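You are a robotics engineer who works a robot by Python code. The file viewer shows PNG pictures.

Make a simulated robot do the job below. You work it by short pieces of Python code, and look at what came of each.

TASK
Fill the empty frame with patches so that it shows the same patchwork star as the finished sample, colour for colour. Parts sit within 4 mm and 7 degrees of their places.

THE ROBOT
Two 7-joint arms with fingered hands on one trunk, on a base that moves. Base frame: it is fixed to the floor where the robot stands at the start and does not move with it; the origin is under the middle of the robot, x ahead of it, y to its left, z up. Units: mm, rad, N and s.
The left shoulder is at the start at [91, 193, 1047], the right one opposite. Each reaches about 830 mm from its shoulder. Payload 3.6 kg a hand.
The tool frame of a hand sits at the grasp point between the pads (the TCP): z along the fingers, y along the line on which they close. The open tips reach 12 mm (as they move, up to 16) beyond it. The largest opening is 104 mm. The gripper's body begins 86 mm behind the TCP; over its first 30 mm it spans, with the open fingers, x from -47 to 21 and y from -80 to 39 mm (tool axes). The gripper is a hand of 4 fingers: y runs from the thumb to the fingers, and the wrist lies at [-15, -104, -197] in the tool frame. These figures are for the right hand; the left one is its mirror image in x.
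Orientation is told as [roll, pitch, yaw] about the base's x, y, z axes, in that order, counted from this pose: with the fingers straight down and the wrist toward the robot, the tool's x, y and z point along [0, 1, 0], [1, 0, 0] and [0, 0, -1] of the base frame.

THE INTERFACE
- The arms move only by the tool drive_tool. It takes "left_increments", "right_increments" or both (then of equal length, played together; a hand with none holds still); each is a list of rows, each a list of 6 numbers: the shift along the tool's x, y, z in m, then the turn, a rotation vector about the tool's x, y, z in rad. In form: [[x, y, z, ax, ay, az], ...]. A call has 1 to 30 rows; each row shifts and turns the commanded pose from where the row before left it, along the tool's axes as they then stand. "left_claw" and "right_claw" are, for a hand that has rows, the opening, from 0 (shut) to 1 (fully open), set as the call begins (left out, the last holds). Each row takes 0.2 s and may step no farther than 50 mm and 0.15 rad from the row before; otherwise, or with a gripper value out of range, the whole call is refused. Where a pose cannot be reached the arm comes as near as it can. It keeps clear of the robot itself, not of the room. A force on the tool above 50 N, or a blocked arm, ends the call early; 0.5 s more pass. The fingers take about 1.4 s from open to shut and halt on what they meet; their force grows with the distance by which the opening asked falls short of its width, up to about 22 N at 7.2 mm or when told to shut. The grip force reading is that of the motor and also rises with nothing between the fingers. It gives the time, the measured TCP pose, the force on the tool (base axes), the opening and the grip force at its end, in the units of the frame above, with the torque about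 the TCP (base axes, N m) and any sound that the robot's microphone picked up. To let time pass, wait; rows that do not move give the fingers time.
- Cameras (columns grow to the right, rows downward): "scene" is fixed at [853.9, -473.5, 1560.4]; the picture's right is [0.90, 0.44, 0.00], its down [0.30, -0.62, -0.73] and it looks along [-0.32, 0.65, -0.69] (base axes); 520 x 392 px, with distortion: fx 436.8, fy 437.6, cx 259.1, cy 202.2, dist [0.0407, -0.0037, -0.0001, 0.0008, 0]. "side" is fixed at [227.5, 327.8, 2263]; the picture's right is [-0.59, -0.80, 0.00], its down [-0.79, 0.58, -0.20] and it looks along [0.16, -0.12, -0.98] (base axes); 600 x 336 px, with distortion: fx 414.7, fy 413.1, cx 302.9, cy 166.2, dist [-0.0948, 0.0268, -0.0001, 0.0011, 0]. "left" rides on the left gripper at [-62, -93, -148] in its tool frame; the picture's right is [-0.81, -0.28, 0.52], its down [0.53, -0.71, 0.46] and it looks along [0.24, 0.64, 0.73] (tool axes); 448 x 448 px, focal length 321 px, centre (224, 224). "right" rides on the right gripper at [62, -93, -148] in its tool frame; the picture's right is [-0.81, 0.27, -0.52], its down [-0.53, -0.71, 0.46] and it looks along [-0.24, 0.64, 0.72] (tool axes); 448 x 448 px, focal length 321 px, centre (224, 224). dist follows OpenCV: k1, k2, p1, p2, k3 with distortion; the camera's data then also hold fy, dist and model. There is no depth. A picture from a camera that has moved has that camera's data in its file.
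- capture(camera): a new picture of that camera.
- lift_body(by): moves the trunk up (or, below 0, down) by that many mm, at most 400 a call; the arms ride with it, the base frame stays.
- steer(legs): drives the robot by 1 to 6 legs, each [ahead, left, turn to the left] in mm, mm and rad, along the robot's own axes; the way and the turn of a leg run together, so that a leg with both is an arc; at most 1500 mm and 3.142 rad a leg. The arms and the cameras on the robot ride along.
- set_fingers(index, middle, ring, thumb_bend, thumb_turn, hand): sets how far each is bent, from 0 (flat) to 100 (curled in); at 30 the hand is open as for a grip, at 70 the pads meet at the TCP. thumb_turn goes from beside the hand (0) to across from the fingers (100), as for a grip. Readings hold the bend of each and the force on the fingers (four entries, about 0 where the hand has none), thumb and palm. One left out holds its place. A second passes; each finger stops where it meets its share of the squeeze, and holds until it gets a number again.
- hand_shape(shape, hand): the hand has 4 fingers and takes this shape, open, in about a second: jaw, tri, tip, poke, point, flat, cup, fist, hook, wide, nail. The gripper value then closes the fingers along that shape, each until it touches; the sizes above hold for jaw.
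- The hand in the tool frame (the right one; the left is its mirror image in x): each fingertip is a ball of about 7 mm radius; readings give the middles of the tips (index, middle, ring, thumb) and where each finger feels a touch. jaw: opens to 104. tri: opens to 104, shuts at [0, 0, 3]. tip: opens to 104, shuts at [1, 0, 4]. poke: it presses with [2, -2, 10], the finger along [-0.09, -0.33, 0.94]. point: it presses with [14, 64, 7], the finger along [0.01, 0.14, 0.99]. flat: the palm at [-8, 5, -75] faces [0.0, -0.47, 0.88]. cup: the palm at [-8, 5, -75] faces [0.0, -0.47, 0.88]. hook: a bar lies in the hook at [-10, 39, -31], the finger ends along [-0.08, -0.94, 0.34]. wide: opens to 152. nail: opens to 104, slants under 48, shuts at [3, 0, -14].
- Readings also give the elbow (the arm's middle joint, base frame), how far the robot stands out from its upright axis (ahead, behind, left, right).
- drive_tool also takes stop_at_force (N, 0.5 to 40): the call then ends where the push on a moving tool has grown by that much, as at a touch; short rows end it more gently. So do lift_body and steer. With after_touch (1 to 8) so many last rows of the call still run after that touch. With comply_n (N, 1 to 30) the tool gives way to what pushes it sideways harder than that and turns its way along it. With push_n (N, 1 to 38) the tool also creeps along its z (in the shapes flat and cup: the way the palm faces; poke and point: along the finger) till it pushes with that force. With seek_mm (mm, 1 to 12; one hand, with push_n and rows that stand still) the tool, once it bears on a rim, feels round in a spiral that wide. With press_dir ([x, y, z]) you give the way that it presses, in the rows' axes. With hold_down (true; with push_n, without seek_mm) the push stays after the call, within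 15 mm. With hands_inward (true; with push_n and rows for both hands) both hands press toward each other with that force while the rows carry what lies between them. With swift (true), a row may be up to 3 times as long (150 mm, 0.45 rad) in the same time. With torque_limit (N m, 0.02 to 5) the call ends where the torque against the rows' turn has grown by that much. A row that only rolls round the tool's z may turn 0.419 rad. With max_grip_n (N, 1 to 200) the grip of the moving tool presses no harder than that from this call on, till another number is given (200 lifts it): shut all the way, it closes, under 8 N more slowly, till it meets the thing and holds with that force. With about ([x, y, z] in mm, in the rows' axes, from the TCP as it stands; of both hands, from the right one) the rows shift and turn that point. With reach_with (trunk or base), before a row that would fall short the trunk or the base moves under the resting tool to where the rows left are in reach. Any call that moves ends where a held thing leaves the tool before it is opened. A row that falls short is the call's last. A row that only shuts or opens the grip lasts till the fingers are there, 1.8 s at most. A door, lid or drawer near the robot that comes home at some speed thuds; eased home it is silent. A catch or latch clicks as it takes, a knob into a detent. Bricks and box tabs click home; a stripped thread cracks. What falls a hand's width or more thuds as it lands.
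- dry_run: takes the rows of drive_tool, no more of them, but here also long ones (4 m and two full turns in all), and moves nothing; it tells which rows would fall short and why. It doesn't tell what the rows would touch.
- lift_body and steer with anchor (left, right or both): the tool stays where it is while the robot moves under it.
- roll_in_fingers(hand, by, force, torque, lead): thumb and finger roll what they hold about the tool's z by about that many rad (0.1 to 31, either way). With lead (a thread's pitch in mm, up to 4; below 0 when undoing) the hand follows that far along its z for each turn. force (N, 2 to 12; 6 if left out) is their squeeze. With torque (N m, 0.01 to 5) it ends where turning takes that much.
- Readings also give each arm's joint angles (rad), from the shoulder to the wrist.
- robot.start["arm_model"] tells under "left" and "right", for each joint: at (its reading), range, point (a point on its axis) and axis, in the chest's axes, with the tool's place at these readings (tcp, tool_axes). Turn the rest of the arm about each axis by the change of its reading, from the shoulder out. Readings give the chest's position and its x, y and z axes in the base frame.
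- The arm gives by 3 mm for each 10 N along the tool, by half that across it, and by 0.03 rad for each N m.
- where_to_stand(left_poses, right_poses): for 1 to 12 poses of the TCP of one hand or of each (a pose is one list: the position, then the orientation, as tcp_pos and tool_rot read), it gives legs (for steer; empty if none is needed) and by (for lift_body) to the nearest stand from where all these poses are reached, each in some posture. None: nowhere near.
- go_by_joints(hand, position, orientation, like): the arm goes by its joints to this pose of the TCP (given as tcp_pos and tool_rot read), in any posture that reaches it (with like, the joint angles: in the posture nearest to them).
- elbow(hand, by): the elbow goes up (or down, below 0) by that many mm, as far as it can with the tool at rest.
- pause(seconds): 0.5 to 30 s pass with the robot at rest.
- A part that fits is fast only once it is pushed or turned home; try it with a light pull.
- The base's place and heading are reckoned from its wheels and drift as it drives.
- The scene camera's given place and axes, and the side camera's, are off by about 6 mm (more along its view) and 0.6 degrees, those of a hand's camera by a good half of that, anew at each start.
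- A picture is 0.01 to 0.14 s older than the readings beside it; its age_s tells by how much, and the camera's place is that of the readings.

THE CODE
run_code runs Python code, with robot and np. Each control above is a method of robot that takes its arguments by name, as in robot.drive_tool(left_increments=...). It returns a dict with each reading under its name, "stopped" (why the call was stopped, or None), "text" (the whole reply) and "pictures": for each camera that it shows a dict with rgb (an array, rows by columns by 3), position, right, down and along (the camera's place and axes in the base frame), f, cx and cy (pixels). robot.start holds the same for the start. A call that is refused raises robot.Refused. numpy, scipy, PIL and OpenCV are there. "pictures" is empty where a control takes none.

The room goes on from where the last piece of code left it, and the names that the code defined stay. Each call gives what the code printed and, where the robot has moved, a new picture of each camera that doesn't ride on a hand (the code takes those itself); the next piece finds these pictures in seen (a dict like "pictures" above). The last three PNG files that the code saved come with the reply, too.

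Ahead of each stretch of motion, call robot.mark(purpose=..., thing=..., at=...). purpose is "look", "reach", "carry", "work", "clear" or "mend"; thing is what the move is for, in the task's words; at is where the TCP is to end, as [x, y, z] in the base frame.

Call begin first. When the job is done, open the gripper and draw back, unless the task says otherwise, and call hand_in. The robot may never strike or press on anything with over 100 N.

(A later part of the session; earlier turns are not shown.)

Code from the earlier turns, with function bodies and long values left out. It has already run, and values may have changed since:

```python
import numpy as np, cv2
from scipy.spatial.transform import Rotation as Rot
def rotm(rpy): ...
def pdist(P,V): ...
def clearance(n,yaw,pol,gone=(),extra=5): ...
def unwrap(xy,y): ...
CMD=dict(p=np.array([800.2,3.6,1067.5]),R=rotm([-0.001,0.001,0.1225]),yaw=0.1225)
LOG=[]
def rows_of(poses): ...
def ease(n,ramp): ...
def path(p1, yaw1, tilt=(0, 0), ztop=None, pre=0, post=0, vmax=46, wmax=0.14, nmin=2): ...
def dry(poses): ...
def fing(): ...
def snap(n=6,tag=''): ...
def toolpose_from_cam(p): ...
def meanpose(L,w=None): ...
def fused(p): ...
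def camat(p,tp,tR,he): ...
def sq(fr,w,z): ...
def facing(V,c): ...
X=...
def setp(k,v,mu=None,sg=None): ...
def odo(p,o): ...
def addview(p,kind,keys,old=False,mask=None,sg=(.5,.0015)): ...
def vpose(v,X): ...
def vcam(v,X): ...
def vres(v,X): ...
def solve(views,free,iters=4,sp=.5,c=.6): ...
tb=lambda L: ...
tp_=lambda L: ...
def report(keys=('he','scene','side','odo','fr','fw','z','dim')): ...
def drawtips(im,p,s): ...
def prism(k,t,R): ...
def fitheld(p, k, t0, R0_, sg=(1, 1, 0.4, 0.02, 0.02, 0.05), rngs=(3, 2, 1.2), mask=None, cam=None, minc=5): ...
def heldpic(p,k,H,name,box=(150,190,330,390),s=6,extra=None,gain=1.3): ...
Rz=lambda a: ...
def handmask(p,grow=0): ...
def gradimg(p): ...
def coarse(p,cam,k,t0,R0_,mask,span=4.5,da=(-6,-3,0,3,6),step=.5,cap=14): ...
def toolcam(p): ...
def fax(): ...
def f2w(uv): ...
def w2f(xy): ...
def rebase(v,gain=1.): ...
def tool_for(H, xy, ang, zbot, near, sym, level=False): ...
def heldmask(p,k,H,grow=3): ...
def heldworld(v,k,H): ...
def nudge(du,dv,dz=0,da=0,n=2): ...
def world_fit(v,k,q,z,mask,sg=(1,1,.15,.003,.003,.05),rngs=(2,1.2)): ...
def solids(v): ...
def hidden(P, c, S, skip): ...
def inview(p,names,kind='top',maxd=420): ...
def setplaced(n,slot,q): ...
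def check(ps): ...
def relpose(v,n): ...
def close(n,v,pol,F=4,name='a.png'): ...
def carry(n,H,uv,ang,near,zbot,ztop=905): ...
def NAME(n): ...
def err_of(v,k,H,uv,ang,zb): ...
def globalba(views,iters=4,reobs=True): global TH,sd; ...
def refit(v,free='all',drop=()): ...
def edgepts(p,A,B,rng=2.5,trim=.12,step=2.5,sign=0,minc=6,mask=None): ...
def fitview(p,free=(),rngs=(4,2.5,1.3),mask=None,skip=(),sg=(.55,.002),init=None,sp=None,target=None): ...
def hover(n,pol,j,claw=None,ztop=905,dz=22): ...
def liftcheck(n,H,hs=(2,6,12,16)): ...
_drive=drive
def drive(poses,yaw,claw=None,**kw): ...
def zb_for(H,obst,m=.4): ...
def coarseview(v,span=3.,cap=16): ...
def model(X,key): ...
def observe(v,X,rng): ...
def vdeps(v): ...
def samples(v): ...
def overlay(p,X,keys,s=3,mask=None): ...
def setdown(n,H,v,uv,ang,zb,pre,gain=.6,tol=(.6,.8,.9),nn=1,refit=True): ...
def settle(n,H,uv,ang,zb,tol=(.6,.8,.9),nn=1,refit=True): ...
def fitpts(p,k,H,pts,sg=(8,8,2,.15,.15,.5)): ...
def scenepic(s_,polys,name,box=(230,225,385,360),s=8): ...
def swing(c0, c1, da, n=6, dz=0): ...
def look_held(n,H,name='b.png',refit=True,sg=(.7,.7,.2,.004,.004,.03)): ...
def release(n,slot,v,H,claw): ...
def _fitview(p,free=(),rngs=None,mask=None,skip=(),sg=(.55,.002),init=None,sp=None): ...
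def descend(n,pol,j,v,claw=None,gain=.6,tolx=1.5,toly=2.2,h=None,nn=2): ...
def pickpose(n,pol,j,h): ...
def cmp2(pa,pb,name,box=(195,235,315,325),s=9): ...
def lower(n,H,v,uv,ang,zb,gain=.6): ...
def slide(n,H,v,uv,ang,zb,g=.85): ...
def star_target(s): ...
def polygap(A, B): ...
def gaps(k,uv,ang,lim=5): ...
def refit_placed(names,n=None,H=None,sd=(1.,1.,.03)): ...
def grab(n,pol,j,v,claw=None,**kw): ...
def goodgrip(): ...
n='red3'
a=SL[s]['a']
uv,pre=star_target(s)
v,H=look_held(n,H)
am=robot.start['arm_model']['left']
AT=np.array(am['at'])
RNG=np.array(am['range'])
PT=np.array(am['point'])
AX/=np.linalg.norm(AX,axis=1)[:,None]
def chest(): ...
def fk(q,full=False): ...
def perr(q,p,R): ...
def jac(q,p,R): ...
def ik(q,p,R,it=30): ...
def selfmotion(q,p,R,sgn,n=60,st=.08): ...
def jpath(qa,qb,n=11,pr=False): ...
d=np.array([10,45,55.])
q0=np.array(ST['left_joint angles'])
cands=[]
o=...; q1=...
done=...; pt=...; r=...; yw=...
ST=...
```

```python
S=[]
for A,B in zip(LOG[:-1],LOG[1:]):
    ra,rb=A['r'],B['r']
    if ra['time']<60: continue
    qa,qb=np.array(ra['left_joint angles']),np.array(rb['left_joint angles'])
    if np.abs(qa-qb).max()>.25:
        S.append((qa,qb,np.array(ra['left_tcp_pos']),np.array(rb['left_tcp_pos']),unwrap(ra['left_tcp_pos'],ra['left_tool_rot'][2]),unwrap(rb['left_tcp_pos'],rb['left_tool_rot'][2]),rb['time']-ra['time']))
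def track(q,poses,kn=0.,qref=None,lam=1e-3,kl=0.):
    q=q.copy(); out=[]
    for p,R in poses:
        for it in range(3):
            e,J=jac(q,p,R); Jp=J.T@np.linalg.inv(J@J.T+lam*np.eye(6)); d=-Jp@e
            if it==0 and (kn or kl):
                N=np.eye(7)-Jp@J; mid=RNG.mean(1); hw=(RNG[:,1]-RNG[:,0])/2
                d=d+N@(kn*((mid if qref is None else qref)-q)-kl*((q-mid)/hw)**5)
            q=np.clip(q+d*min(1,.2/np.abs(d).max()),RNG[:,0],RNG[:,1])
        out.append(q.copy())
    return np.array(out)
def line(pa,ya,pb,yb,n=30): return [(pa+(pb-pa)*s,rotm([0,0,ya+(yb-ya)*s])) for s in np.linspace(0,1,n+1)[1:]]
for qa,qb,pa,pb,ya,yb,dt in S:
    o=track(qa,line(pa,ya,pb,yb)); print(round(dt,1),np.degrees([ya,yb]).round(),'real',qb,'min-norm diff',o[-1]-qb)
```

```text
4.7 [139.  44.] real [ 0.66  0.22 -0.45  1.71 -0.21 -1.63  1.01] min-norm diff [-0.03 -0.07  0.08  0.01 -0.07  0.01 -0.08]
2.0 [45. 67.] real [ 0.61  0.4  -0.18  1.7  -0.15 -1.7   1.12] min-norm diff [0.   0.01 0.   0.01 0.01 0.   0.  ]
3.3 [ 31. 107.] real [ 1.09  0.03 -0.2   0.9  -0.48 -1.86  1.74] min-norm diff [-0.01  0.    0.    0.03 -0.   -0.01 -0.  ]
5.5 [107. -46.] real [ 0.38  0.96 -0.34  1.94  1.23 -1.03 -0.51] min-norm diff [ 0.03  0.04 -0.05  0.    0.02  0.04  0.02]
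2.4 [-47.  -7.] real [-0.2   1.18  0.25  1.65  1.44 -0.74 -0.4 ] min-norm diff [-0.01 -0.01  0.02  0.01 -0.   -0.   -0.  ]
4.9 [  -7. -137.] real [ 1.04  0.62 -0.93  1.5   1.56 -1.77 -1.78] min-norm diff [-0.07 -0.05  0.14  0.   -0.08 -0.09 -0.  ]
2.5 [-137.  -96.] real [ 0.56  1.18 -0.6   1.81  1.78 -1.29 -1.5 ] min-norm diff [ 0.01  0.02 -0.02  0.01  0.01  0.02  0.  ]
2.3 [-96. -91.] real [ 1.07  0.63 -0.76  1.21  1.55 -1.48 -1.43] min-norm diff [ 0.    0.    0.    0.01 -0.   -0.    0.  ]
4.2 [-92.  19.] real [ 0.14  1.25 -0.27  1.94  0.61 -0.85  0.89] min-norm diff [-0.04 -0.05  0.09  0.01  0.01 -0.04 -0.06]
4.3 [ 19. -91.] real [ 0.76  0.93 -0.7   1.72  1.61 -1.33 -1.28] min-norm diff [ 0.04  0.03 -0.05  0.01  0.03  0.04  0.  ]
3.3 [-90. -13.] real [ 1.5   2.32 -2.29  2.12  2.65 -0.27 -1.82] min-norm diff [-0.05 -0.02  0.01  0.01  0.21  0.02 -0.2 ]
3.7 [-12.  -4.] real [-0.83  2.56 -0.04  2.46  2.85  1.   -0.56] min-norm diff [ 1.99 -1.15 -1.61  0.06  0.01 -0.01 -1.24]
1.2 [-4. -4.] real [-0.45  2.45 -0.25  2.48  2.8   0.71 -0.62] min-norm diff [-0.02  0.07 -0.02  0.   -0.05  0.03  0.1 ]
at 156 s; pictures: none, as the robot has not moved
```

```python
q0=np.array(ST['left_joint angles']); P0=np.array(ST['left_tcp_pos']); Y0=ST['left_tool_rot'][2]; print(q0,P0,Y0)
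for pb,yb in[(P0,-.9),([620,70,955],-.9),([620,130,955],-.6),([600,200,955],0),([560,160,955],-.3),([540,150,955],0),([650,150,955],-.3)]:
    o=track(q0,line(P0,Y0,np.array(pb,float),yb,n=24)); print(pb,yb)
    for q in o[3::4]: print('   ',q,fk(q,True)[2][3].round())
```

```text
[-0.45  2.45 -0.25  2.48  2.8   0.71 -0.62] [585.3  69.4 954.8] -0.069
[585.3  69.4 954.8] -0.9
    [-0.42  2.42 -0.28  2.44  2.67  0.6  -0.65] [ 448.  191. 1426.]
    [-0.38  2.37 -0.3   2.4   2.53  0.48 -0.68] [ 434.  201. 1424.]
    [-0.34  2.31 -0.3   2.35  2.39  0.34 -0.7 ] [ 417.  213. 1417.]
    [-0.3   2.21 -0.28  2.3   2.26  0.17 -0.72] [ 396.  228. 1404.]
    [-0.24  2.07 -0.23  2.25  2.15 -0.04 -0.77] [ 368.  247. 1380.]
    [-0.21  1.94 -0.16  2.2   2.11 -0.26 -0.89] [ 346.  260. 1350.]
[620, 70, 955] -0.9
    [-0.42  2.43 -0.27  2.43  2.68  0.59 -0.65] [ 450.  190. 1426.]
    [-0.4   2.38 -0.26  2.37  2.55  0.46 -0.67] [ 439.  198. 1423.]
    [-0.37  2.31 -0.23  2.31  2.42  0.31 -0.69] [ 425.  211. 1415.]
    [-0.36  2.21 -0.18  2.24  2.3   0.13 -0.71] [ 406.  227. 1399.]
    [-0.36  2.08 -0.07  2.17  2.21 -0.09 -0.78] [ 385.  245. 1372.]
    [-0.43  1.96  0.09  2.1   2.19 -0.29 -0.91] [ 371.  257. 1343.]
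[620, 130, 955] -0.6
    [-0.41  2.42 -0.29  2.42  2.7   0.6  -0.63] [ 446.  192. 1427.]
    [-0.37  2.37 -0.31  2.36  2.59  0.48 -0.64] [ 431.  202. 1424.]
    [-0.33  2.3  -0.31  2.29  2.48  0.34 -0.65] [ 414.  214. 1418.]
    [-0.28  2.21 -0.3   2.22  2.37  0.19 -0.66] [ 393.  229. 1405.]
    [-0.23  2.09 -0.27  2.14  2.27  0.01 -0.7 ] [ 369.  245. 1384.]
    [-0.19  1.96 -0.22  2.06  2.22 -0.17 -0.78] [ 346.  258. 1357.]
[600, 200, 955] 0
    [-0.4   2.42 -0.31  2.44  2.76  0.64 -0.61] [ 444.  192. 1427.]
    [-0.35  2.38 -0.37  2.38  2.71  0.57 -0.6 ] [ 429.  200. 1428.]
    [-0.31  2.34 -0.41  2.33  2.66  0.5  -0.58] [ 415.  208. 1427.]
    [-0.26  2.3  -0.45  2.27  2.61  0.43 -0.56] [ 400.  216. 1424.]
    [-0.22  2.25 -0.49  2.21  2.57  0.36 -0.55] [ 386.  223. 1420.]
    [-0.17  2.2  -0.52  2.14  2.53  0.29 -0.54] [ 372.  230. 1414.]
[560, 160, 955] -0.3
    [-0.4   2.41 -0.33  2.45  2.71  0.64 -0.63] [ 442.  194. 1427.]
    [-0.34  2.36 -0.4   2.42  2.62  0.56 -0.63] [ 423.  204. 1427.]
    [-0.27  2.31 -0.46  2.38  2.52  0.48 -0.63] [ 403.  214. 1426.]
    [-0.19  2.25 -0.53  2.33  2.41  0.38 -0.61] [ 381.  223. 1422.]
    [-0.09  2.18 -0.6   2.29  2.3   0.28 -0.6 ] [ 356.  233. 1415.]
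    [ 0.06  2.1  -0.69  2.24  2.18  0.15 -0.58] [ 325.  243. 1403.]
[540, 150, 955] 0
    [-0.41  2.42 -0.32  2.48  2.76  0.69 -0.62] [ 446.  192. 1427.]
    [-0.37  2.39 -0.39  2.47  2.71  0.67 -0.62] [ 432.  199. 1427.]
    [-0.32  2.36 -0.46  2.46  2.66  0.64 -0.61] [ 418.  205. 1428.]
    [-0.27  2.33 -0.53  2.45  2.61  0.61 -0.6 ] [ 405.  211. 1429.]
    [-0.22  2.3  -0.6   2.43  2.55  0.58 -0.58] [ 391.  215. 1430.]
    [-0.16  2.28 -0.67  2.41  2.49  0.55 -0.56] [ 377.  219. 1431.]
[650, 150, 955] -0.3
    [-0.42  2.43 -0.27  2.42  2.75  0.62 -0.62] [ 451.  189. 1427.]
    [-0.4   2.4  -0.28  2.35  2.69  0.52 -0.61] [ 441.  195. 1426.]
    [-0.38  2.36 -0.28  2.28  2.63  0.42 -0.61] [ 432.  203. 1422.]
    [-0.36  2.31 -0.27  2.2   2.57  0.32 -0.61] [ 421.  212. 1416.]
    [-0.35  2.25 -0.24  2.13  2.51  0.22 -0.61] [ 410.  222. 1406.]
    [-0.34  2.18 -0.2   2.05  2.45  0.1  -0.63] [ 399.  233. 1393.]
at 156 s; pictures: none, as the robot has not moved
```

```python
PB=np.array([630,60,950.]); YB=-1.0
for lam in(1e-4,1e-3,1e-2):
    o=track(q0,line(P0,Y0,PB,YB,n=16),lam=lam); print(lam,o[-1],fk(o[-1],True)[2][3].round())
qb=track(q0,line(P0,Y0,PB,YB,n=16))[-1]
for sg_ in(1,-1):
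    c=selfmotion(qb,PB,rotm([0,0,YB]),sg_,n=40)
    if fk(c[3],True)[2][3][2]>fk(qb,True)[2][3][2]: continue
    for q in c[::3]:
        o=track(q,line(PB,YB,np.array([681.7,-54.9,890]),0,n=16)); print(q,fk(q,True)[2][3].round(),'->',o[-1],o[:,5].max().round(2),np.minimum(o-RNG[:,0],RNG[:,1]-o).min().round(2))
```

```text
0.0001 [-0.59  1.96  0.29  2.04  2.21 -0.38 -0.99] [ 384.  258. 1328.]
0.001 [-0.59  1.96  0.29  2.04  2.21 -0.38 -0.99] [ 384.  258. 1328.]
0.01 [-0.59  1.96  0.28  2.04  2.22 -0.37 -1.  ] [ 385.  257. 1329.]
[-0.61  1.94  0.32  2.04  2.16 -0.4  -0.96] [ 380.  260. 1322.] -> [-0.92  2.57  0.33  2.25  2.86  0.94 -0.68] 0.94 0.0
[-0.7   1.87  0.45  2.04  2.04 -0.46 -0.86] [ 369.  265. 1305.] -> [-0.92  2.57  0.33  2.25  2.86  0.94 -0.68] 0.94 0.0
[-0.81  1.81  0.61  2.04  1.95 -0.53 -0.81] [ 360.  268. 1290.] -> [-1.15  2.42  0.75  2.19  0.34 -1.02  1.92] -0.3 0.0
[-0.96  1.78  0.78  2.04  1.89 -0.58 -0.77] [ 354.  270. 1277.] -> [-1.15  2.42  0.75  2.19  0.34 -1.02  1.92] -0.4 0.0
[-1.11  1.75  0.95  2.04  1.85 -0.61 -0.75] [ 349.  270. 1267.] -> [-1.15  2.42  0.75  2.19  0.34 -1.02  1.92] -0.46 0.0
[-1.26  1.74  1.13  2.04  1.82 -0.65 -0.73] [ 345.  271. 1259.] -> [-1.15  2.42  0.75  2.19  0.34 -1.02  1.92] -0.47 0.0
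[-1.42  1.73  1.3   2.04  1.8  -0.67 -0.72] [ 342.  271. 1252.] -> [-1.15  2.42  0.75  2.19  0.34 -1.02  1.92] -0.47 0.0
[-1.58  1.72  1.48  2.04  1.77 -0.7  -0.71] [ 339.  271. 1245.] -> [-1.15  2.42  0.75  2.19  0.34 -1.02  1.92] -0.47 0.0
[-1.74  1.72  1.65  2.04  1.76 -0.73 -0.71] [ 336.  270. 1238.] -> [-1.15  2.42  0.75  2.19  0.34 -1.02  1.92] -0.47 0.0
[-1.9   1.73  1.83  2.04  1.74 -0.75 -0.7 ] [ 334.  270. 1232.] -> [-1.15  2.42  0.75  2.19  0.34 -1.02  1.92] -0.47 0.0
[-2.06  1.74  2.01  2.04  1.72 -0.78 -0.69] [ 331.  269. 1224.] -> [-1.15  2.42  0.75  2.19  0.34 -1.02  1.92] -0.47 0.0
[-2.22  1.75  2.18  2.04  1.69 -0.81 -0.69] [ 328.  268. 1216.] -> [-1.15  2.42  0.75  2.19  0.34 -1.02  1.92] -0.47 0.0
[-2.37  1.78  2.36  2.04  1.67 -0.85 -0.68] [ 325.  266. 1205.] -> [-1.15  2.42  0.75  2.19  0.34 -1.02  1.92] -0.47 0.0
[-2.52  1.81  2.54  2.04  1.63 -0.91 -0.68] [ 321.  263. 1191.] -> [-1.15  2.42  0.75  2.19  0.34 -1.02  1.92] -0.47 0.0
at 156 s; pictures: none, as the robot has not moved
```

```python
RB0=rotm([0,0,0])
def rpy(R): return Rot.from_matrix(R@RB0.T).as_euler('xyz')
print(np.abs(rotm(rpy(rotm([.2,-.3,.5])))-rotm([.2,-.3,.5])).max())
pt=np.array([700,30,960.]); qe,e=ik(np.array([0.54,0.79,-0.35,2.21,0.57,-1.44,0.56]),pt,RB0); jpath(q0,qe,pr=True)
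done=False
for f in(.85,.75,.68,.62):
    q=q0+(qe-q0)*f; p,R=fk(q)
    try:
        r=robot.go_by_joints(hand='left',position=[float(x) for x in p],orientation=[float(x) for x in rpy(R)],like=[float(x) for x in q]); done=True; break
    except robot.Refused as e: print(f,q,p,rpy(R),e)
if done:
    ST=r; print(f,q); print(r['text'][:900]); CMD['p']=p.copy(); CMD['R']=R.copy(); CMD['yaw']=float(rpy(R)[2])
```

```text
2.220446049250313e-16
[[586.  68. 955. 939.   0.]
 [588.  32. 970. 948.  13.]
 [583.   4. 984. 959.  21.]
 [574. -13. 992. 965.  26.]
 [567. -20. 991. 963.  27.]
 [568. -20. 980. 954.  25.]
 [579. -13. 966. 941.  20.]
 [602.  -2. 953. 930.  15.]
 [633.  10. 945. 926.   9.]
 [667.  22. 947. 930.   4.]
 [700.  30. 960. 944.  nan]]
0.85 [ 0.39  1.04 -0.34  2.25  0.9  -1.12  0.39] [649.76  16.08 945.11] [-0.11  0.02 -0.3 ] it found no way there; nothing moved
0.75 [ 0.29  1.2  -0.33  2.28  1.13 -0.91  0.27] [616.33   3.89 947.88] [-0.2  -0.   -0.43] it found no way there; nothing moved
0.68 [ 0.23  1.32 -0.32  2.29  1.28 -0.75  0.18] [596.32  -4.51 954.83] [-0.27 -0.03 -0.49] it found no way there; nothing moved
0.62 [ 0.17  1.42 -0.31  2.31  1.42 -0.63  0.11] [582.72 -10.94 962.94] [-0.33 -0.05 -0.51] it found no way there; nothing moved
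at 156 s; pictures: scene, side
```

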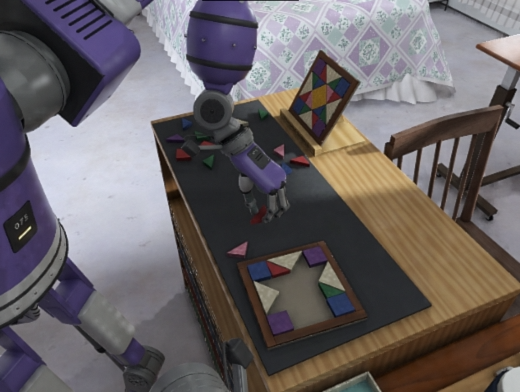

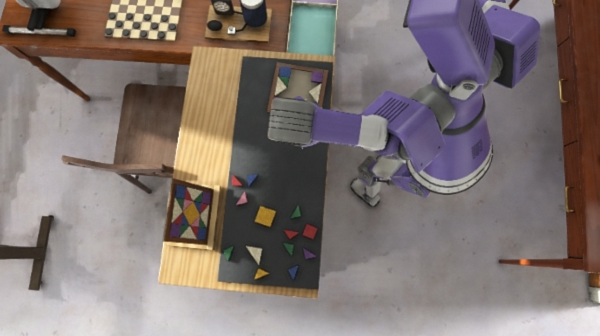

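```python
import time
TCP0=np.array(am['tcp']); TA=np.array(am['tool_axes']).T; U_,_,Vt_=np.linalg.svd(TA); TA=U_@Vt_
KX=np.array([[[0,-a[2],a[1]],[a[2],0,-a[0]],[-a[1],a[0],0]] for a in AX]); KX2=KX@KX; I3=np.eye(3)
def fkb(Q):
    B=len(Q); cp,cR=chest(); U,_,Vt=np.linalg.svd(cR); cR=U@Vt; R=np.tile(cR,(B,1,1)); t=np.tile(cp,(B,1)); pts=[];axs=[]
    for i in range(7):
        pts.append(R@PT[i]+t); axs.append(R@AX[i]); d=(Q[:,i]-AT[i])[:,None,None]; Ri=I3+np.sin(d)*KX[i]+(1-np.cos(d))*KX2[i]
        t=t+(R@(PT[i]-Ri@PT[i])[...,None])[...,0]; R=R@Ri
    p=R@TCP0+t; pts=np.stack(pts,1); axs=np.stack(axs,1)
    J=np.concatenate([np.cross(axs,p[:,None]-pts)/300,axs],2).transpose(0,2,1); return p,R@TA,J,pts
def Rzb(y): 
    R=np.zeros((len(y),3,3)); R[:,0,0]=R[:,1,1]=np.cos(y); R[:,1,0]=np.sin(y); R[:,0,1]=-np.sin(y); R[:,2,2]=1; return R
def trackb(Q,W,lam=1e-3,n=40,its=2):
    # W: B x m x 4 waypoints (x,y,z,yaw), straight between
    Q=Q.copy(); mm=np.full(len(Q),9.); me=np.zeros(len(Q)); L=np.zeros(len(Q)); mx=np.zeros(len(Q))
    for k in range(W.shape[1]-1):
        for s in np.linspace(0,1,n+1)[1:]:
            w=W[:,k]+(W[:,k+1]-W[:,k])*s; Rt=Rzb(w[:,3])@RB0; Qp=Q.copy()
            for it in range(its):
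                p,R,J,_=fkb(Q); E=Rt@R.transpose(0,2,1); e=np.c_[(w[:,:3]-p)/300,.5*(E[:,2,1]-E[:,1,2]),.5*(E[:,0,2]-E[:,2,0]),.5*(E[:,1,0]-E[:,0,1])]
                d=(J.transpose(0,2,1)@np.linalg.solve(J@J.transpose(0,2,1)+lam*np.eye(6),e[...,None]))[...,0]
                Q=Q+d*np.minimum(1,.2/np.abs(d).max(1))[:,None]
            me=np.maximum(me,np.linalg.norm(e,axis=1)); st=np.linalg.norm(Q-Qp,axis=1); L+=st; mx=np.maximum(mx,st)
            if k or s>.2: mm=np.minimum(mm,np.minimum(Q-RNG[:,0],RNG[:,1]-Q).min(1))
    return Q,mm,me,L,mx
rs=np.random.RandomState(0); B=6000; t0=time.time()
W0=np.r_[P0,Y0]; WT=np.array([681.7,-54.9,900,0.])
def rw(B): return np.c_[rs.uniform(380,780,B),rs.uniform(-60,330,B),rs.uniform(900,1000,B),rs.uniform(-2.2,.9,B)]
W=np.stack([np.tile(W0,(B,1)),rw(B),rw(B),np.tile(WT,(B,1))],1)
Q,mm,me,L,mx=trackb(np.tile(q0,(B,1)),W,n=24); print(time.time()-t0)
ok=(mm>.05)&(Q[:,5]<-.5)&(Q[:,1]<1.5)&(np.abs(Q[:,4])<1.5); print(ok.sum(),((mm>.02)&(Q[:,5]<-.5)).sum(),(mm>.02).sum())
for i in np.where(ok)[0][np.argsort(L[ok])][:15]: print(W[i,1],W[i,2],Q[i],mm[i].round(2),me[i].round(3),L[i].round(1),mx[i].round(2))
```

```text
6.9068639278411865
882 1015 1015
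[546.77 288.01 902.81   0.16] [574.46   6.28 939.54  -1.24] [ 0.53  0.65 -0.64  2.21  0.26 -1.43  0.74] 0.11 0.003 5.4 0.11
[620.16 254.19 920.96  -0.37] [774.26 164.86 955.09  -0.04] [ 0.55  0.68 -0.68  2.21  0.27 -1.42  0.78] 0.16 0.011 5.5 0.24
[509.16 327.01 985.01   0.45] [629.06 211.03 929.32  -0.45] [ 0.55  0.68 -0.68  2.21  0.27 -1.42  0.77] 0.07 0.006 5.5 0.2
[582.61 184.6  949.28  -0.72] [665.43  71.21 902.66  -0.37] [ 0.52  0.65 -0.64  2.21  0.26 -1.43  0.73] 0.12 0.005 5.7 0.13
[630.28 289.35 933.27  -0.48] [755.36 254.55 947.6    0.12] [ 0.64  0.75 -0.79  2.21  0.3  -1.39  0.87] 0.19 0.003 5.7 0.12
[466.51  21.69 904.26  -1.69] [712.58  18.11 971.24  -0.63] [ 0.49  0.61 -0.59  2.21  0.24 -1.44  0.68] 0.07 0.009 5.7 0.2
[580.18 165.74 950.27  -0.6 ] [669.19 227.99 999.01  -0.6 ] [ 0.56  0.69 -0.69  2.21  0.28 -1.42  0.79] 0.1 0.004 5.8 0.14
[621.42 283.99 980.8   -0.46] [746.65  93.81 975.64  -0.33] [ 0.57  0.69 -0.7   2.21  0.28 -1.41  0.8 ] 0.16 0.005 5.8 0.14
[640.85 105.88 949.31  -0.05] [610.45 225.48 921.5   -0.77] [ 0.49  0.61 -0.59  2.21  0.25 -1.44  0.69] 0.05 0.007 5.8 0.2
[563.21 146.14 933.31  -0.92] [747.31  29.07 957.6   -0.25] [ 0.58  0.7  -0.71  2.21  0.28 -1.41  0.8 ] 0.11 0.006 5.8 0.16
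[524.45 149.82 938.78  -0.29] [703.82 229.02 977.31  -0.51] [ 0.53  0.66 -0.65  2.21  0.26 -1.43  0.75] 0.05 0.011 5.9 0.21
[570.89 292.66 958.74  -0.11] [721.05 182.24 907.56  -0.44] [ 0.61  0.72 -0.75  2.21  0.29 -1.4   0.84] 0.13 0.004 6.0 0.12
[548.83 101.8  995.32  -1.47] [679.61 112.58 947.04  -0.62] [ 0.54  0.67 -0.67  2.21  0.27 -1.42  0.76] 0.1 0.006 6.0 0.16
[537.08 244.46 931.12   0.44] [592.16  97.17 933.85  -1.17] [ 0.6   0.72 -0.74  2.21  0.29 -1.4   0.83] 0.06 0.007 6.0 0.18
[610.53 230.87 996.59  -0.01] [539.34  68.96 949.88  -1.55] [ 0.56  0.68 -0.69  2.21  0.27 -1.42  0.78] 0.1 0.005 6.0 0.16
at 156 s; pictures: none, as the robot has not moved
```

```python
xs=np.arange(480,701,30); ys=np.arange(60,321,30); yws=np.array([-1.3,-1.1,-.9,-.7,-.5,-.3])
G=np.array([[x,y,940,w] for w in yws for x in xs for y in ys],float); B=len(G)
W=np.stack([np.tile(W0,(B,1)),G,np.tile(WT,(B,1))],1); res=[]
for lam,dq in[(1e-3,0),(1e-2,0),(1e-3,.12),(1e-3,-.12)]:
    qs=q0 if dq==0 else selfmotion(q0,*fk(q0),np.sign(dq),n=2,st=.06)[-1]
    Q,mm,me,L,mx=trackb(np.tile(qs,(B,1)),W,n=24,lam=lam); res.append(np.where((mm>.0)&(Q[:,5]<-.5)&(Q[:,1]<1.5)&(np.abs(Q[:,4])<1.5),L,99))
res=np.array(res).max(0).reshape(len(yws),len(xs),len(ys))
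for w,m in zip(yws,res):
    print('yaw',w,'  y=',ys)
    for x,row in zip(xs,m): print('   x',x,' '.join('%4.1f'%a if a<50 else '  . ' for a in row))
```

```text
yaw -1.3   y= [ 60  90 120 150 180 210 240 270 300]
   x 480  6.3  6.9  7.4  7.7  8.0  8.3  8.6  8.9  9.3
   x 510  5.9  6.4  6.9  7.3  7.6  7.9  8.3  8.6  9.0
   x 540   .   5.9  6.4  6.8  7.2  7.6  7.9  8.3  8.7
   x 570   .    .   6.0  6.4  6.8  7.2  7.7  8.1  8.5
   x 600   .    .    .    .   6.6  7.0  7.4  7.9  8.5
   x 630   .    .    .    .    .    .    .   7.8  8.4
   x 660   .    .    .    .    .    .    .    .    . 
   x 690   .    .    .    .    .    .    .    .    . 
yaw -1.1   y= [ 60  90 120 150 180 210 240 270 300]
   x 480  6.0  6.6  7.0  7.4  8.0  8.3  8.6  8.8  9.1
   x 510   .   6.4  6.8  7.2  7.5  7.9  8.2  8.4  8.8
   x 540   .    .   6.3  6.7  7.1  7.4  7.8  8.1  8.5
   x 570   .    .   5.7  6.2  6.6  7.0  7.4  7.8  8.2
   x 600   .    .    .    .   6.2  6.6  7.0  7.5  8.0
   x 630   .    .    .    .    .    .   6.9  7.3  7.9
   x 660   .    .    .    .    .    .    .    .    . 
   x 690   .    .    .    .    .    .    .    .    . 
yaw -0.9   y= [ 60  90 120 150 180 210 240 270 300]
   x 480   .    .   7.1  7.4  7.7  7.9  8.5  8.7  9.0
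   x 510   .    .   6.9  7.2  7.5  7.8  8.0  8.3  8.6
   x 540   .    .    .   6.6  7.0  7.3  7.6  7.9  8.2
   x 570   .    .    .    .   6.4  6.8  7.2  7.5  7.9
   x 600   .    .    .    .   5.9  6.3  6.7  7.1  7.5
   x 630   .    .    .    .    .    .   6.3  6.8  7.3
   x 660   .    .    .    .    .    .    .    .    . 
   x 690   .    .    .    .    .    .    .    .    . 
yaw -0.7   y= [ 60  90 120 150 180 210 240 270 300]
   x 480   .    .    .    .   7.8  7.9  8.1  8.3  9.0
   x 510   .    .    .   6.9  7.1  7.7  8.0  8.2  8.5
   x 540   .    .    .    .   6.8  7.1  7.4  7.7  8.0
   x 570   .    .    .    .    .   6.6  6.9  7.3  7.6
   x 600   .    .    .    .    .    .   6.4  6.7  7.1
   x 630   .    .    .    .    .    .   5.8  6.3  6.7
   x 660   .    .    .    .    .    .    .    .    . 
   x 690   .    .    .    .    .    .    .    .    . 
yaw -0.5   y= [ 60  90 120 150 180 210 240 270 300]
   x 480   .    .    .    .    .    .    .   8.2  8.4
   x 510   .    .    .    .    .    .   7.6  8.1  8.3
   x 540   .    .    .    .    .    .    .   7.5  7.8
   x 570   .    .    .    .    .    .    .   7.0  7.3
   x 600   .    .    .    .    .    .    .   6.6  6.7
   x 630   .    .    .    .    .    .    .    .   6.2
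   x 660   .    .    .    .    .    .    .    .    . 
   x 690   .    .    .    .    .    .    .    .    . 
yaw -0.3   y= [ 60  90 120 150 180 210 240 270 300]
   x 480   .    .    .    .    .    .    .    .    . 
   x 510   .    .    .    .    .    .    .    .    . 
   x 540   .    .    .    .    .    .    .    .    . 
   x 570   .    .    .    .    .    .    .    .    . 
   x 600   .    .    .    .    .    .    .    .    . 
   x 630   .    .    .    .    .    .    .    .    . 
   x 660   .    .    .    .    .    .    .    .    . 
   x 690   .    .    .    .    .    .    .    .    .
at 156 s; pictures: none, as the robot has not moved
```

```python
robot.mark(purpose='mend',thing=NAME(n),at=[565.,190.,940.])
ps=path([565,190,940],-1.0,wmax=.11); check(ps); o=track(q0,ps); print(len(ps),o[-1])
drive(ps,-1.0); fing(); print([l for l in ST['text'].split('\n') if 'reach' in l],ST['left_elbow'])
q0=np.array(ST['left_joint angles'])
pos,y,tl=tool_for(H,f2w(uv+pre*.8),X['fr'][2]+a,X['z'][2]+14.5,0.,1)
ps=path(pos,y,ztop=900,pre=0,post=1,wmax=.11); o=track(q0,ps); print(o.round(2))
```

```text
11 [ 0.59  1.71 -0.86  1.83  2.36 -0.75 -1.47]
t 158.8 cmd [565. 190. 940.] off [ 0.3 -0.2  2.5] mrad [5. 1. 2.] F [0.1, -0.4, -0.4] gap 16.2 grip 3.9
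[[-8.5, 13.2, 3.5], [9.6, 16.2, 3.3], [24.5, -6.5, -63.3], [-0.2, -16.8, 2.6]] [2.8, 2.8, 0.0, 0.1, 4.4, 0.0] [0.579, 1.712, -0.85, 1.834, 2.346, -0.747, -1.457] [('left_touch', [[-4.8, 9.6, 3.2], [5.8, 13.3, 4.9], None, [0.8, -10.9, 2.4]])]
[] [279.6, 270.4, 1293.2]
[[ 0.57  1.7  -0.85  1.86  2.32 -0.7  -1.4 ]
 [ 0.54  1.69 -0.82  1.93  2.22 -0.61 -1.23]
 [ 0.49  1.65 -0.75  2.01  1.96 -0.51 -0.88]
 [ 0.46  1.58 -0.7   2.09  1.57 -0.49 -0.42]
 [ 0.48  1.48 -0.68  2.16  1.2  -0.57  0.01]
 [ 0.49  1.36 -0.67  2.21  0.93 -0.72  0.31]
 [ 0.52  1.21 -0.66  2.24  0.74 -0.9   0.5 ]
 [ 0.55  1.05 -0.68  2.25  0.58 -1.08  0.64]
 [ 0.58  0.89 -0.72  2.24  0.43 -1.23  0.74]
 [ 0.59  0.79 -0.75  2.2   0.33 -1.32  0.8 ]
 [ 0.6   0.73 -0.77  2.18  0.28 -1.34  0.83]
 [ 0.59  0.73 -0.77  2.17  0.28 -1.34  0.83]]
at 159 s; pictures: scene, side
```

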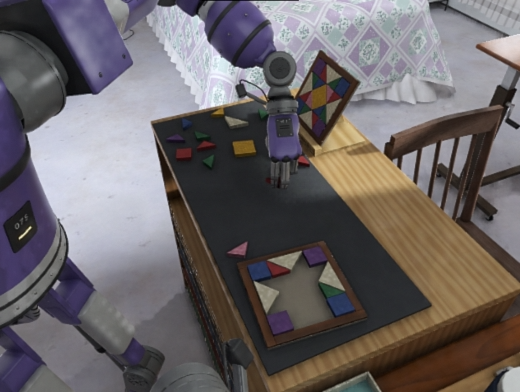

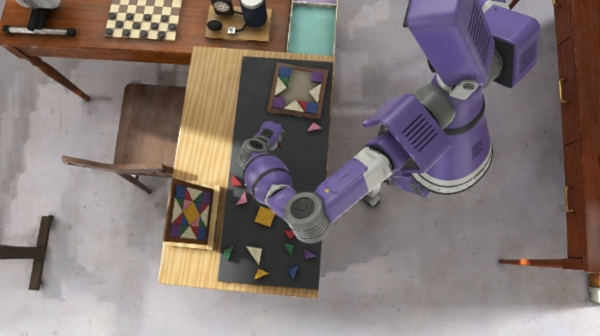

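```python
def predict(ps,q=None):
    q=np.array(ST['left_joint angles']) if q is None else q; fine=[]; p,R=fk(q)
    for p2,R2_ in ps:
        w=Rot.from_matrix(R2_@R.T).as_rotvec()
        for f in(.5,1): fine.append((p+(p2-p)*f,Rot.from_rotvec(w*f).as_matrix()@R))
        p,R=p2,R2_
    return track(q,fine)
def check(ps):
    t=dry(ps)
    if not t.startswith('every row is in reach'): raise RuntimeError(t)
    o=predict(ps); m=np.minimum(o-RNG[:,0],RNG[:,1]-o).min(); print('predicted',o[-1],'margin',round(m,2),'max j6',o[:,5].max().round(2),'max step',np.abs(np.diff(o,axis=0)).max().round(2))
    if m<.04 or o[:,5].max()>-.2: raise RuntimeError('posture risk')
def drive(poses,yaw,claw=None,**kw):
    r=_drive(poses,yaw,claw,**kw); short=[l for l in r['text'].split('\n') if 'out of reach' in l]
    if r['stopped'] or short:
        CMD['p']=np.array(r['left_tcp_pos']); CMD['R']=rotm(r['left_tool_rot']); a=r['left_tool_rot'][2]; CMD['yaw']=unwrap(CMD['p'],a)
        raise RuntimeError(r['stopped'] or short[0])
    return r
check(ps); robot.mark(purpose='carry',thing=NAME(n),at=[float(x) for x in pos]); drive(ps,y); fing()
v,H=look_held(n,H); print(H[0], err_of(v,'t',H,uv+pre*.8,a,14.5))
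```

```text
predicted [ 0.59  0.74 -0.78  2.17  0.28 -1.34  0.83] margin 0.26 max j6 -0.49 max step 0.24
t 161.5 cmd [681.8  -54.86 884.22] off [1.4  0.16 1.18] mrad [ 9. -3.  5.] F [0.8, -0.5, -0.5] gap 16.2 grip 3.6
[[-8.5, 13.2, 3.5], [9.6, 16.2, 3.3], [24.5, -6.5, -63.3], [-0.2, -16.8, 2.6]] [2.9, 2.8, 0.0, 0.1, 4.2, 0.0] [0.574, 0.71, -0.752, 2.166, 0.26, -1.351, 0.812] [('left_touch', [[-5.0, 10.0, 4.1], [5.1, 13.8, 3.1], None, [0.2, -11.0, 4.4]])]
view 103 n 366 med 0.15 p80 0.31 dev [0.62 0.13 0.77] [-2.4  2.4  2.9] sd [0.08 0.07 0.13] vs cmd [2.32 0.03 1.52] [ 5. -1.  8.]
held n [(0, 0, 3), (0, 1, 11), (1, 1, 12), (0, 2, 12)] med 0.25 shift [ 1.39  0.58 -0.04] deg [ 0.1  -0.03  1.35] sd [0.17 0.21 0.19] [0.22 0.23 0.63]
held: uv [ 27.28 -48.46] ang -45.92 underside over floor [16.13 16.39 15.69] tcp over floor 31.44
[ 1.86 -2.3   4.4 ] [-0.99 -3.1  -1.57  0.92]
at 162 s; pictures: scene, side, b.png
```

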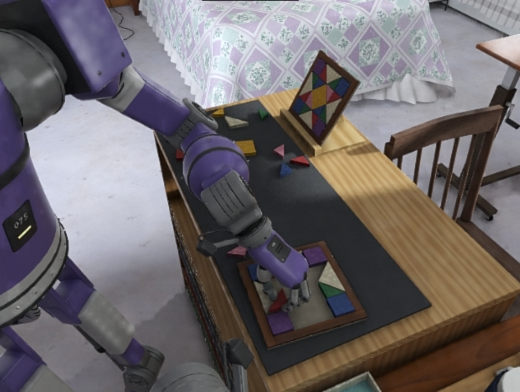

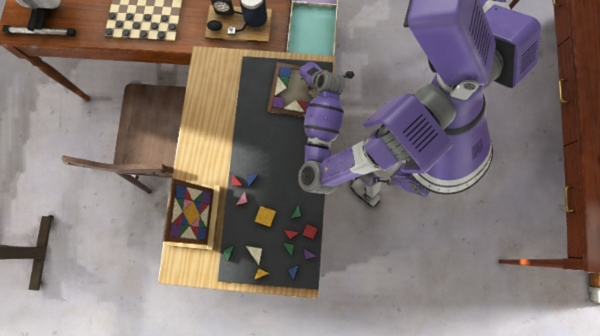

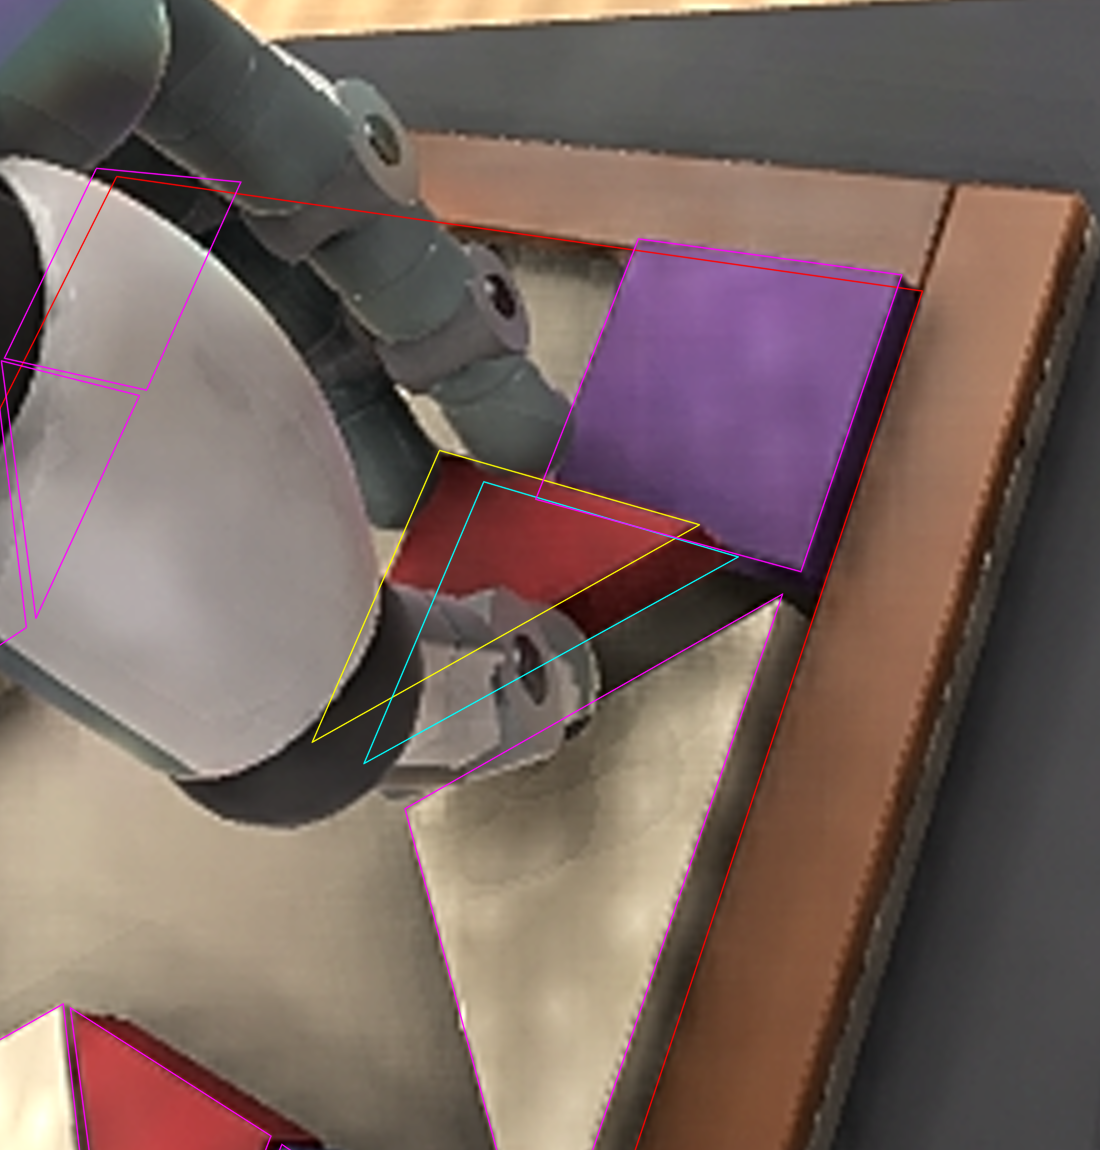

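```python
p=snap(8,'recheck')
Hold=(np.array([0.47,-2.88,4.44]),Rz(np.radians(-1.35))@H[1])
Hn=fitheld(p,'t',*Hold,sg=(.5,.5,.2,.004,.004,.02),rngs=(1.2,1.),minc=3); print(Hn[0])
heldpic(p,'t',None,'a.png',gain=2.2,box=(190,235,300,335),s=10)
heldpic(p,'t',Hold,'b.png',gain=2.2,box=(190,235,300,335),s=10)
heldpic(p,'t',H,'c.png',gain=2.2,box=(190,235,300,335),s=10)
```

```text
held n [(0, 0, 3), (0, 1, 12), (1, 1, 13), (0, 2, 4)] med 0.31 shift [ 0.76  0.44 -0.08] deg [0.08 0.01 0.97] sd [0.23 0.19 0.19] [0.22 0.23 0.6 ]
[ 1.23 -2.44  4.36]
at 162 s; pictures: a.png, b.png, c.png
```

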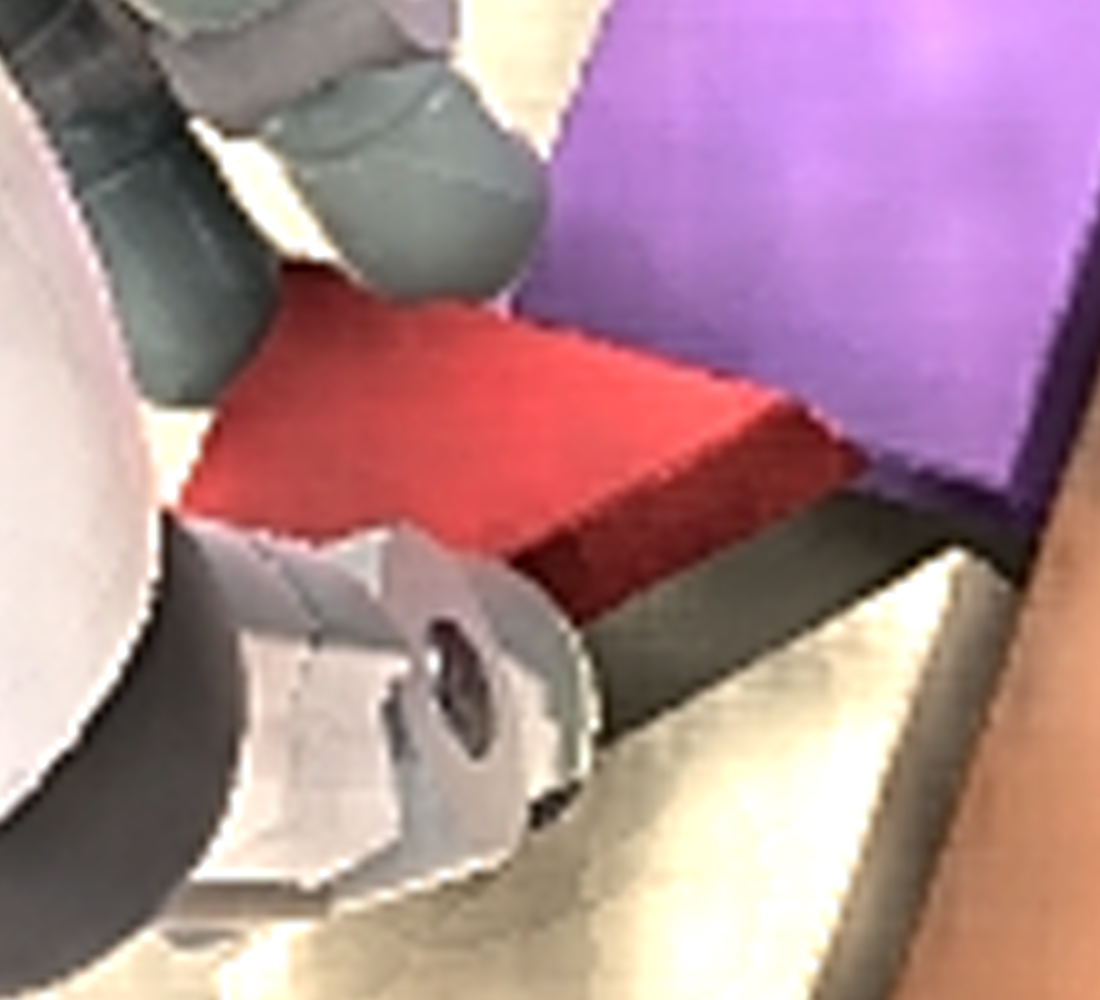

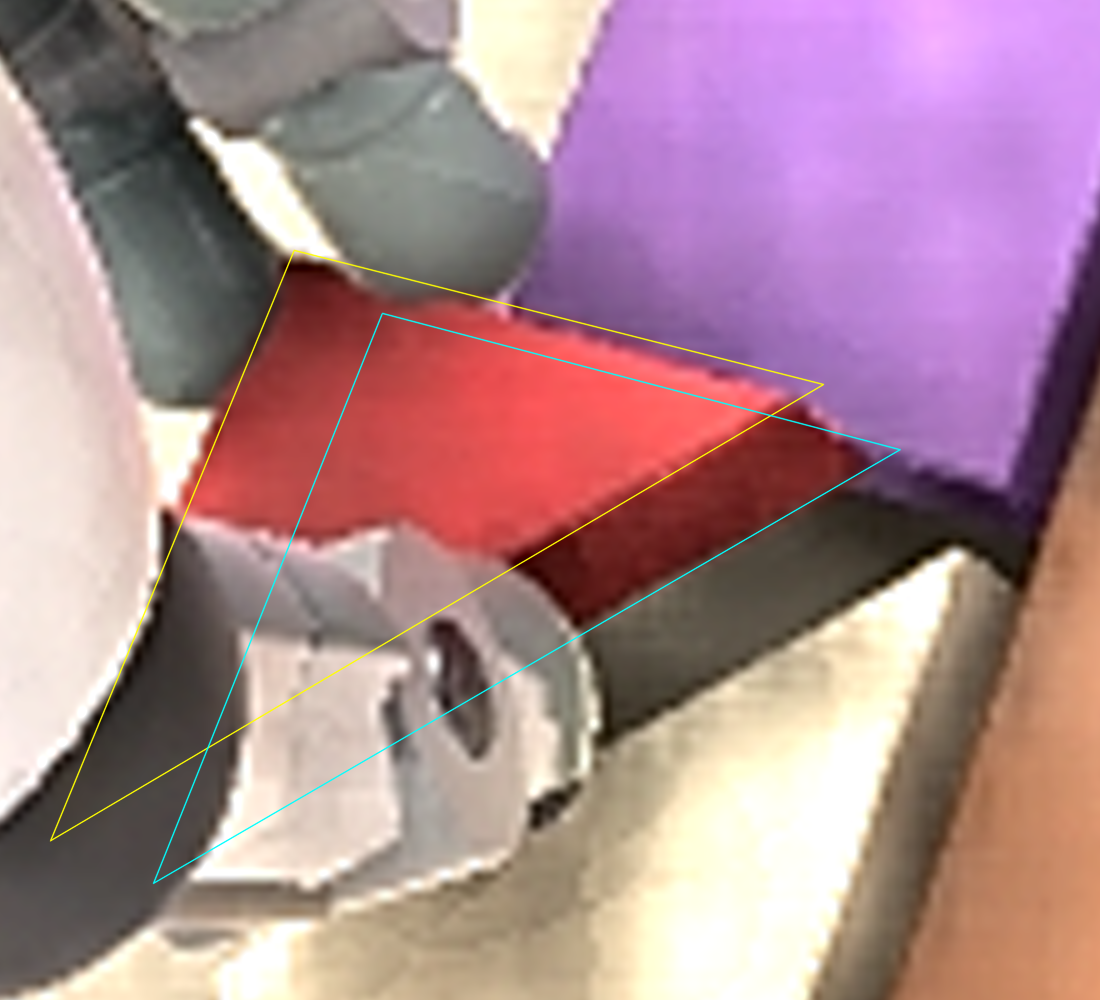

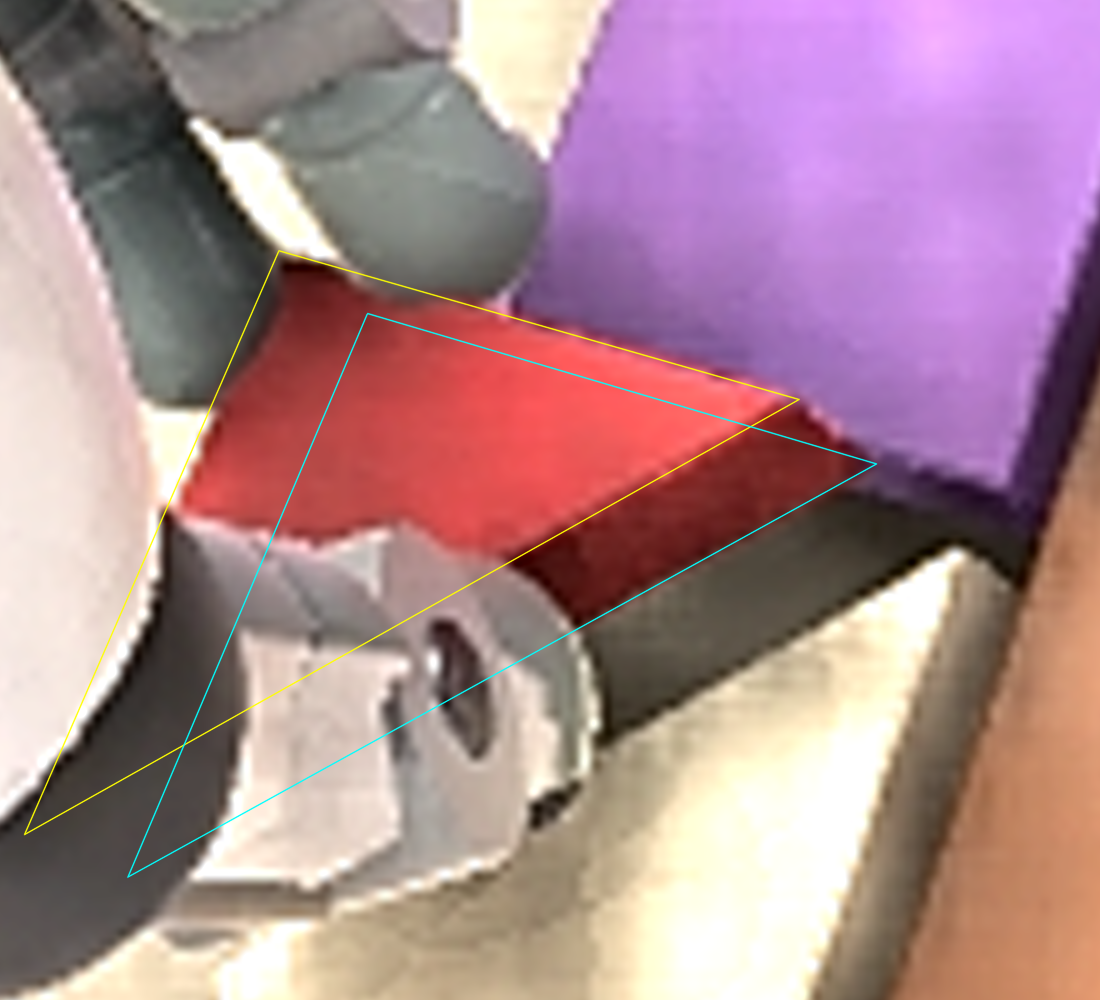

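```python
H=((H[0]+Hn[0])/2,H[1])
zb=zb_for(H,11,.1); print(zb)
v=lower(n,H,v,uv+pre*.7,a,zb+.1); print(ST['left_ft_force'])
```

```text
9.334869363670606
t 162.9 cmd [681.16 -56.17 879.1 ] off [-0.36 -1.23 -0.1 ] mrad [ 6.  4. -1.] F [1.0, -0.7, -0.4] gap 16.2 grip 3.5
view 104 n 348 med 0.18 p80 0.31 dev [0.29 0.34 0.21] [-3.9  1.5  1.7] sd [0.07 0.08 0.12] vs cmd [ 0.58 -0.71  0.02] [1. 5. 0.]
held: uv [ 27.26 -52.03] ang -44.98 underside over floor [9.41 9.74 9.26] tcp over floor 24.82
  err [-0.86  0.12 -0.04 -0.02] [2.9, 2.8, 0.1, 0.1, 4.4, 0.0] [[-5.3, 9.9, 4.9], [5.4, 13.1, 3.9], None, [0.4, -11.4, 3.7]]
[1.0, -0.7, -0.4]
at 163 s; pictures: scene, side, b.png
```

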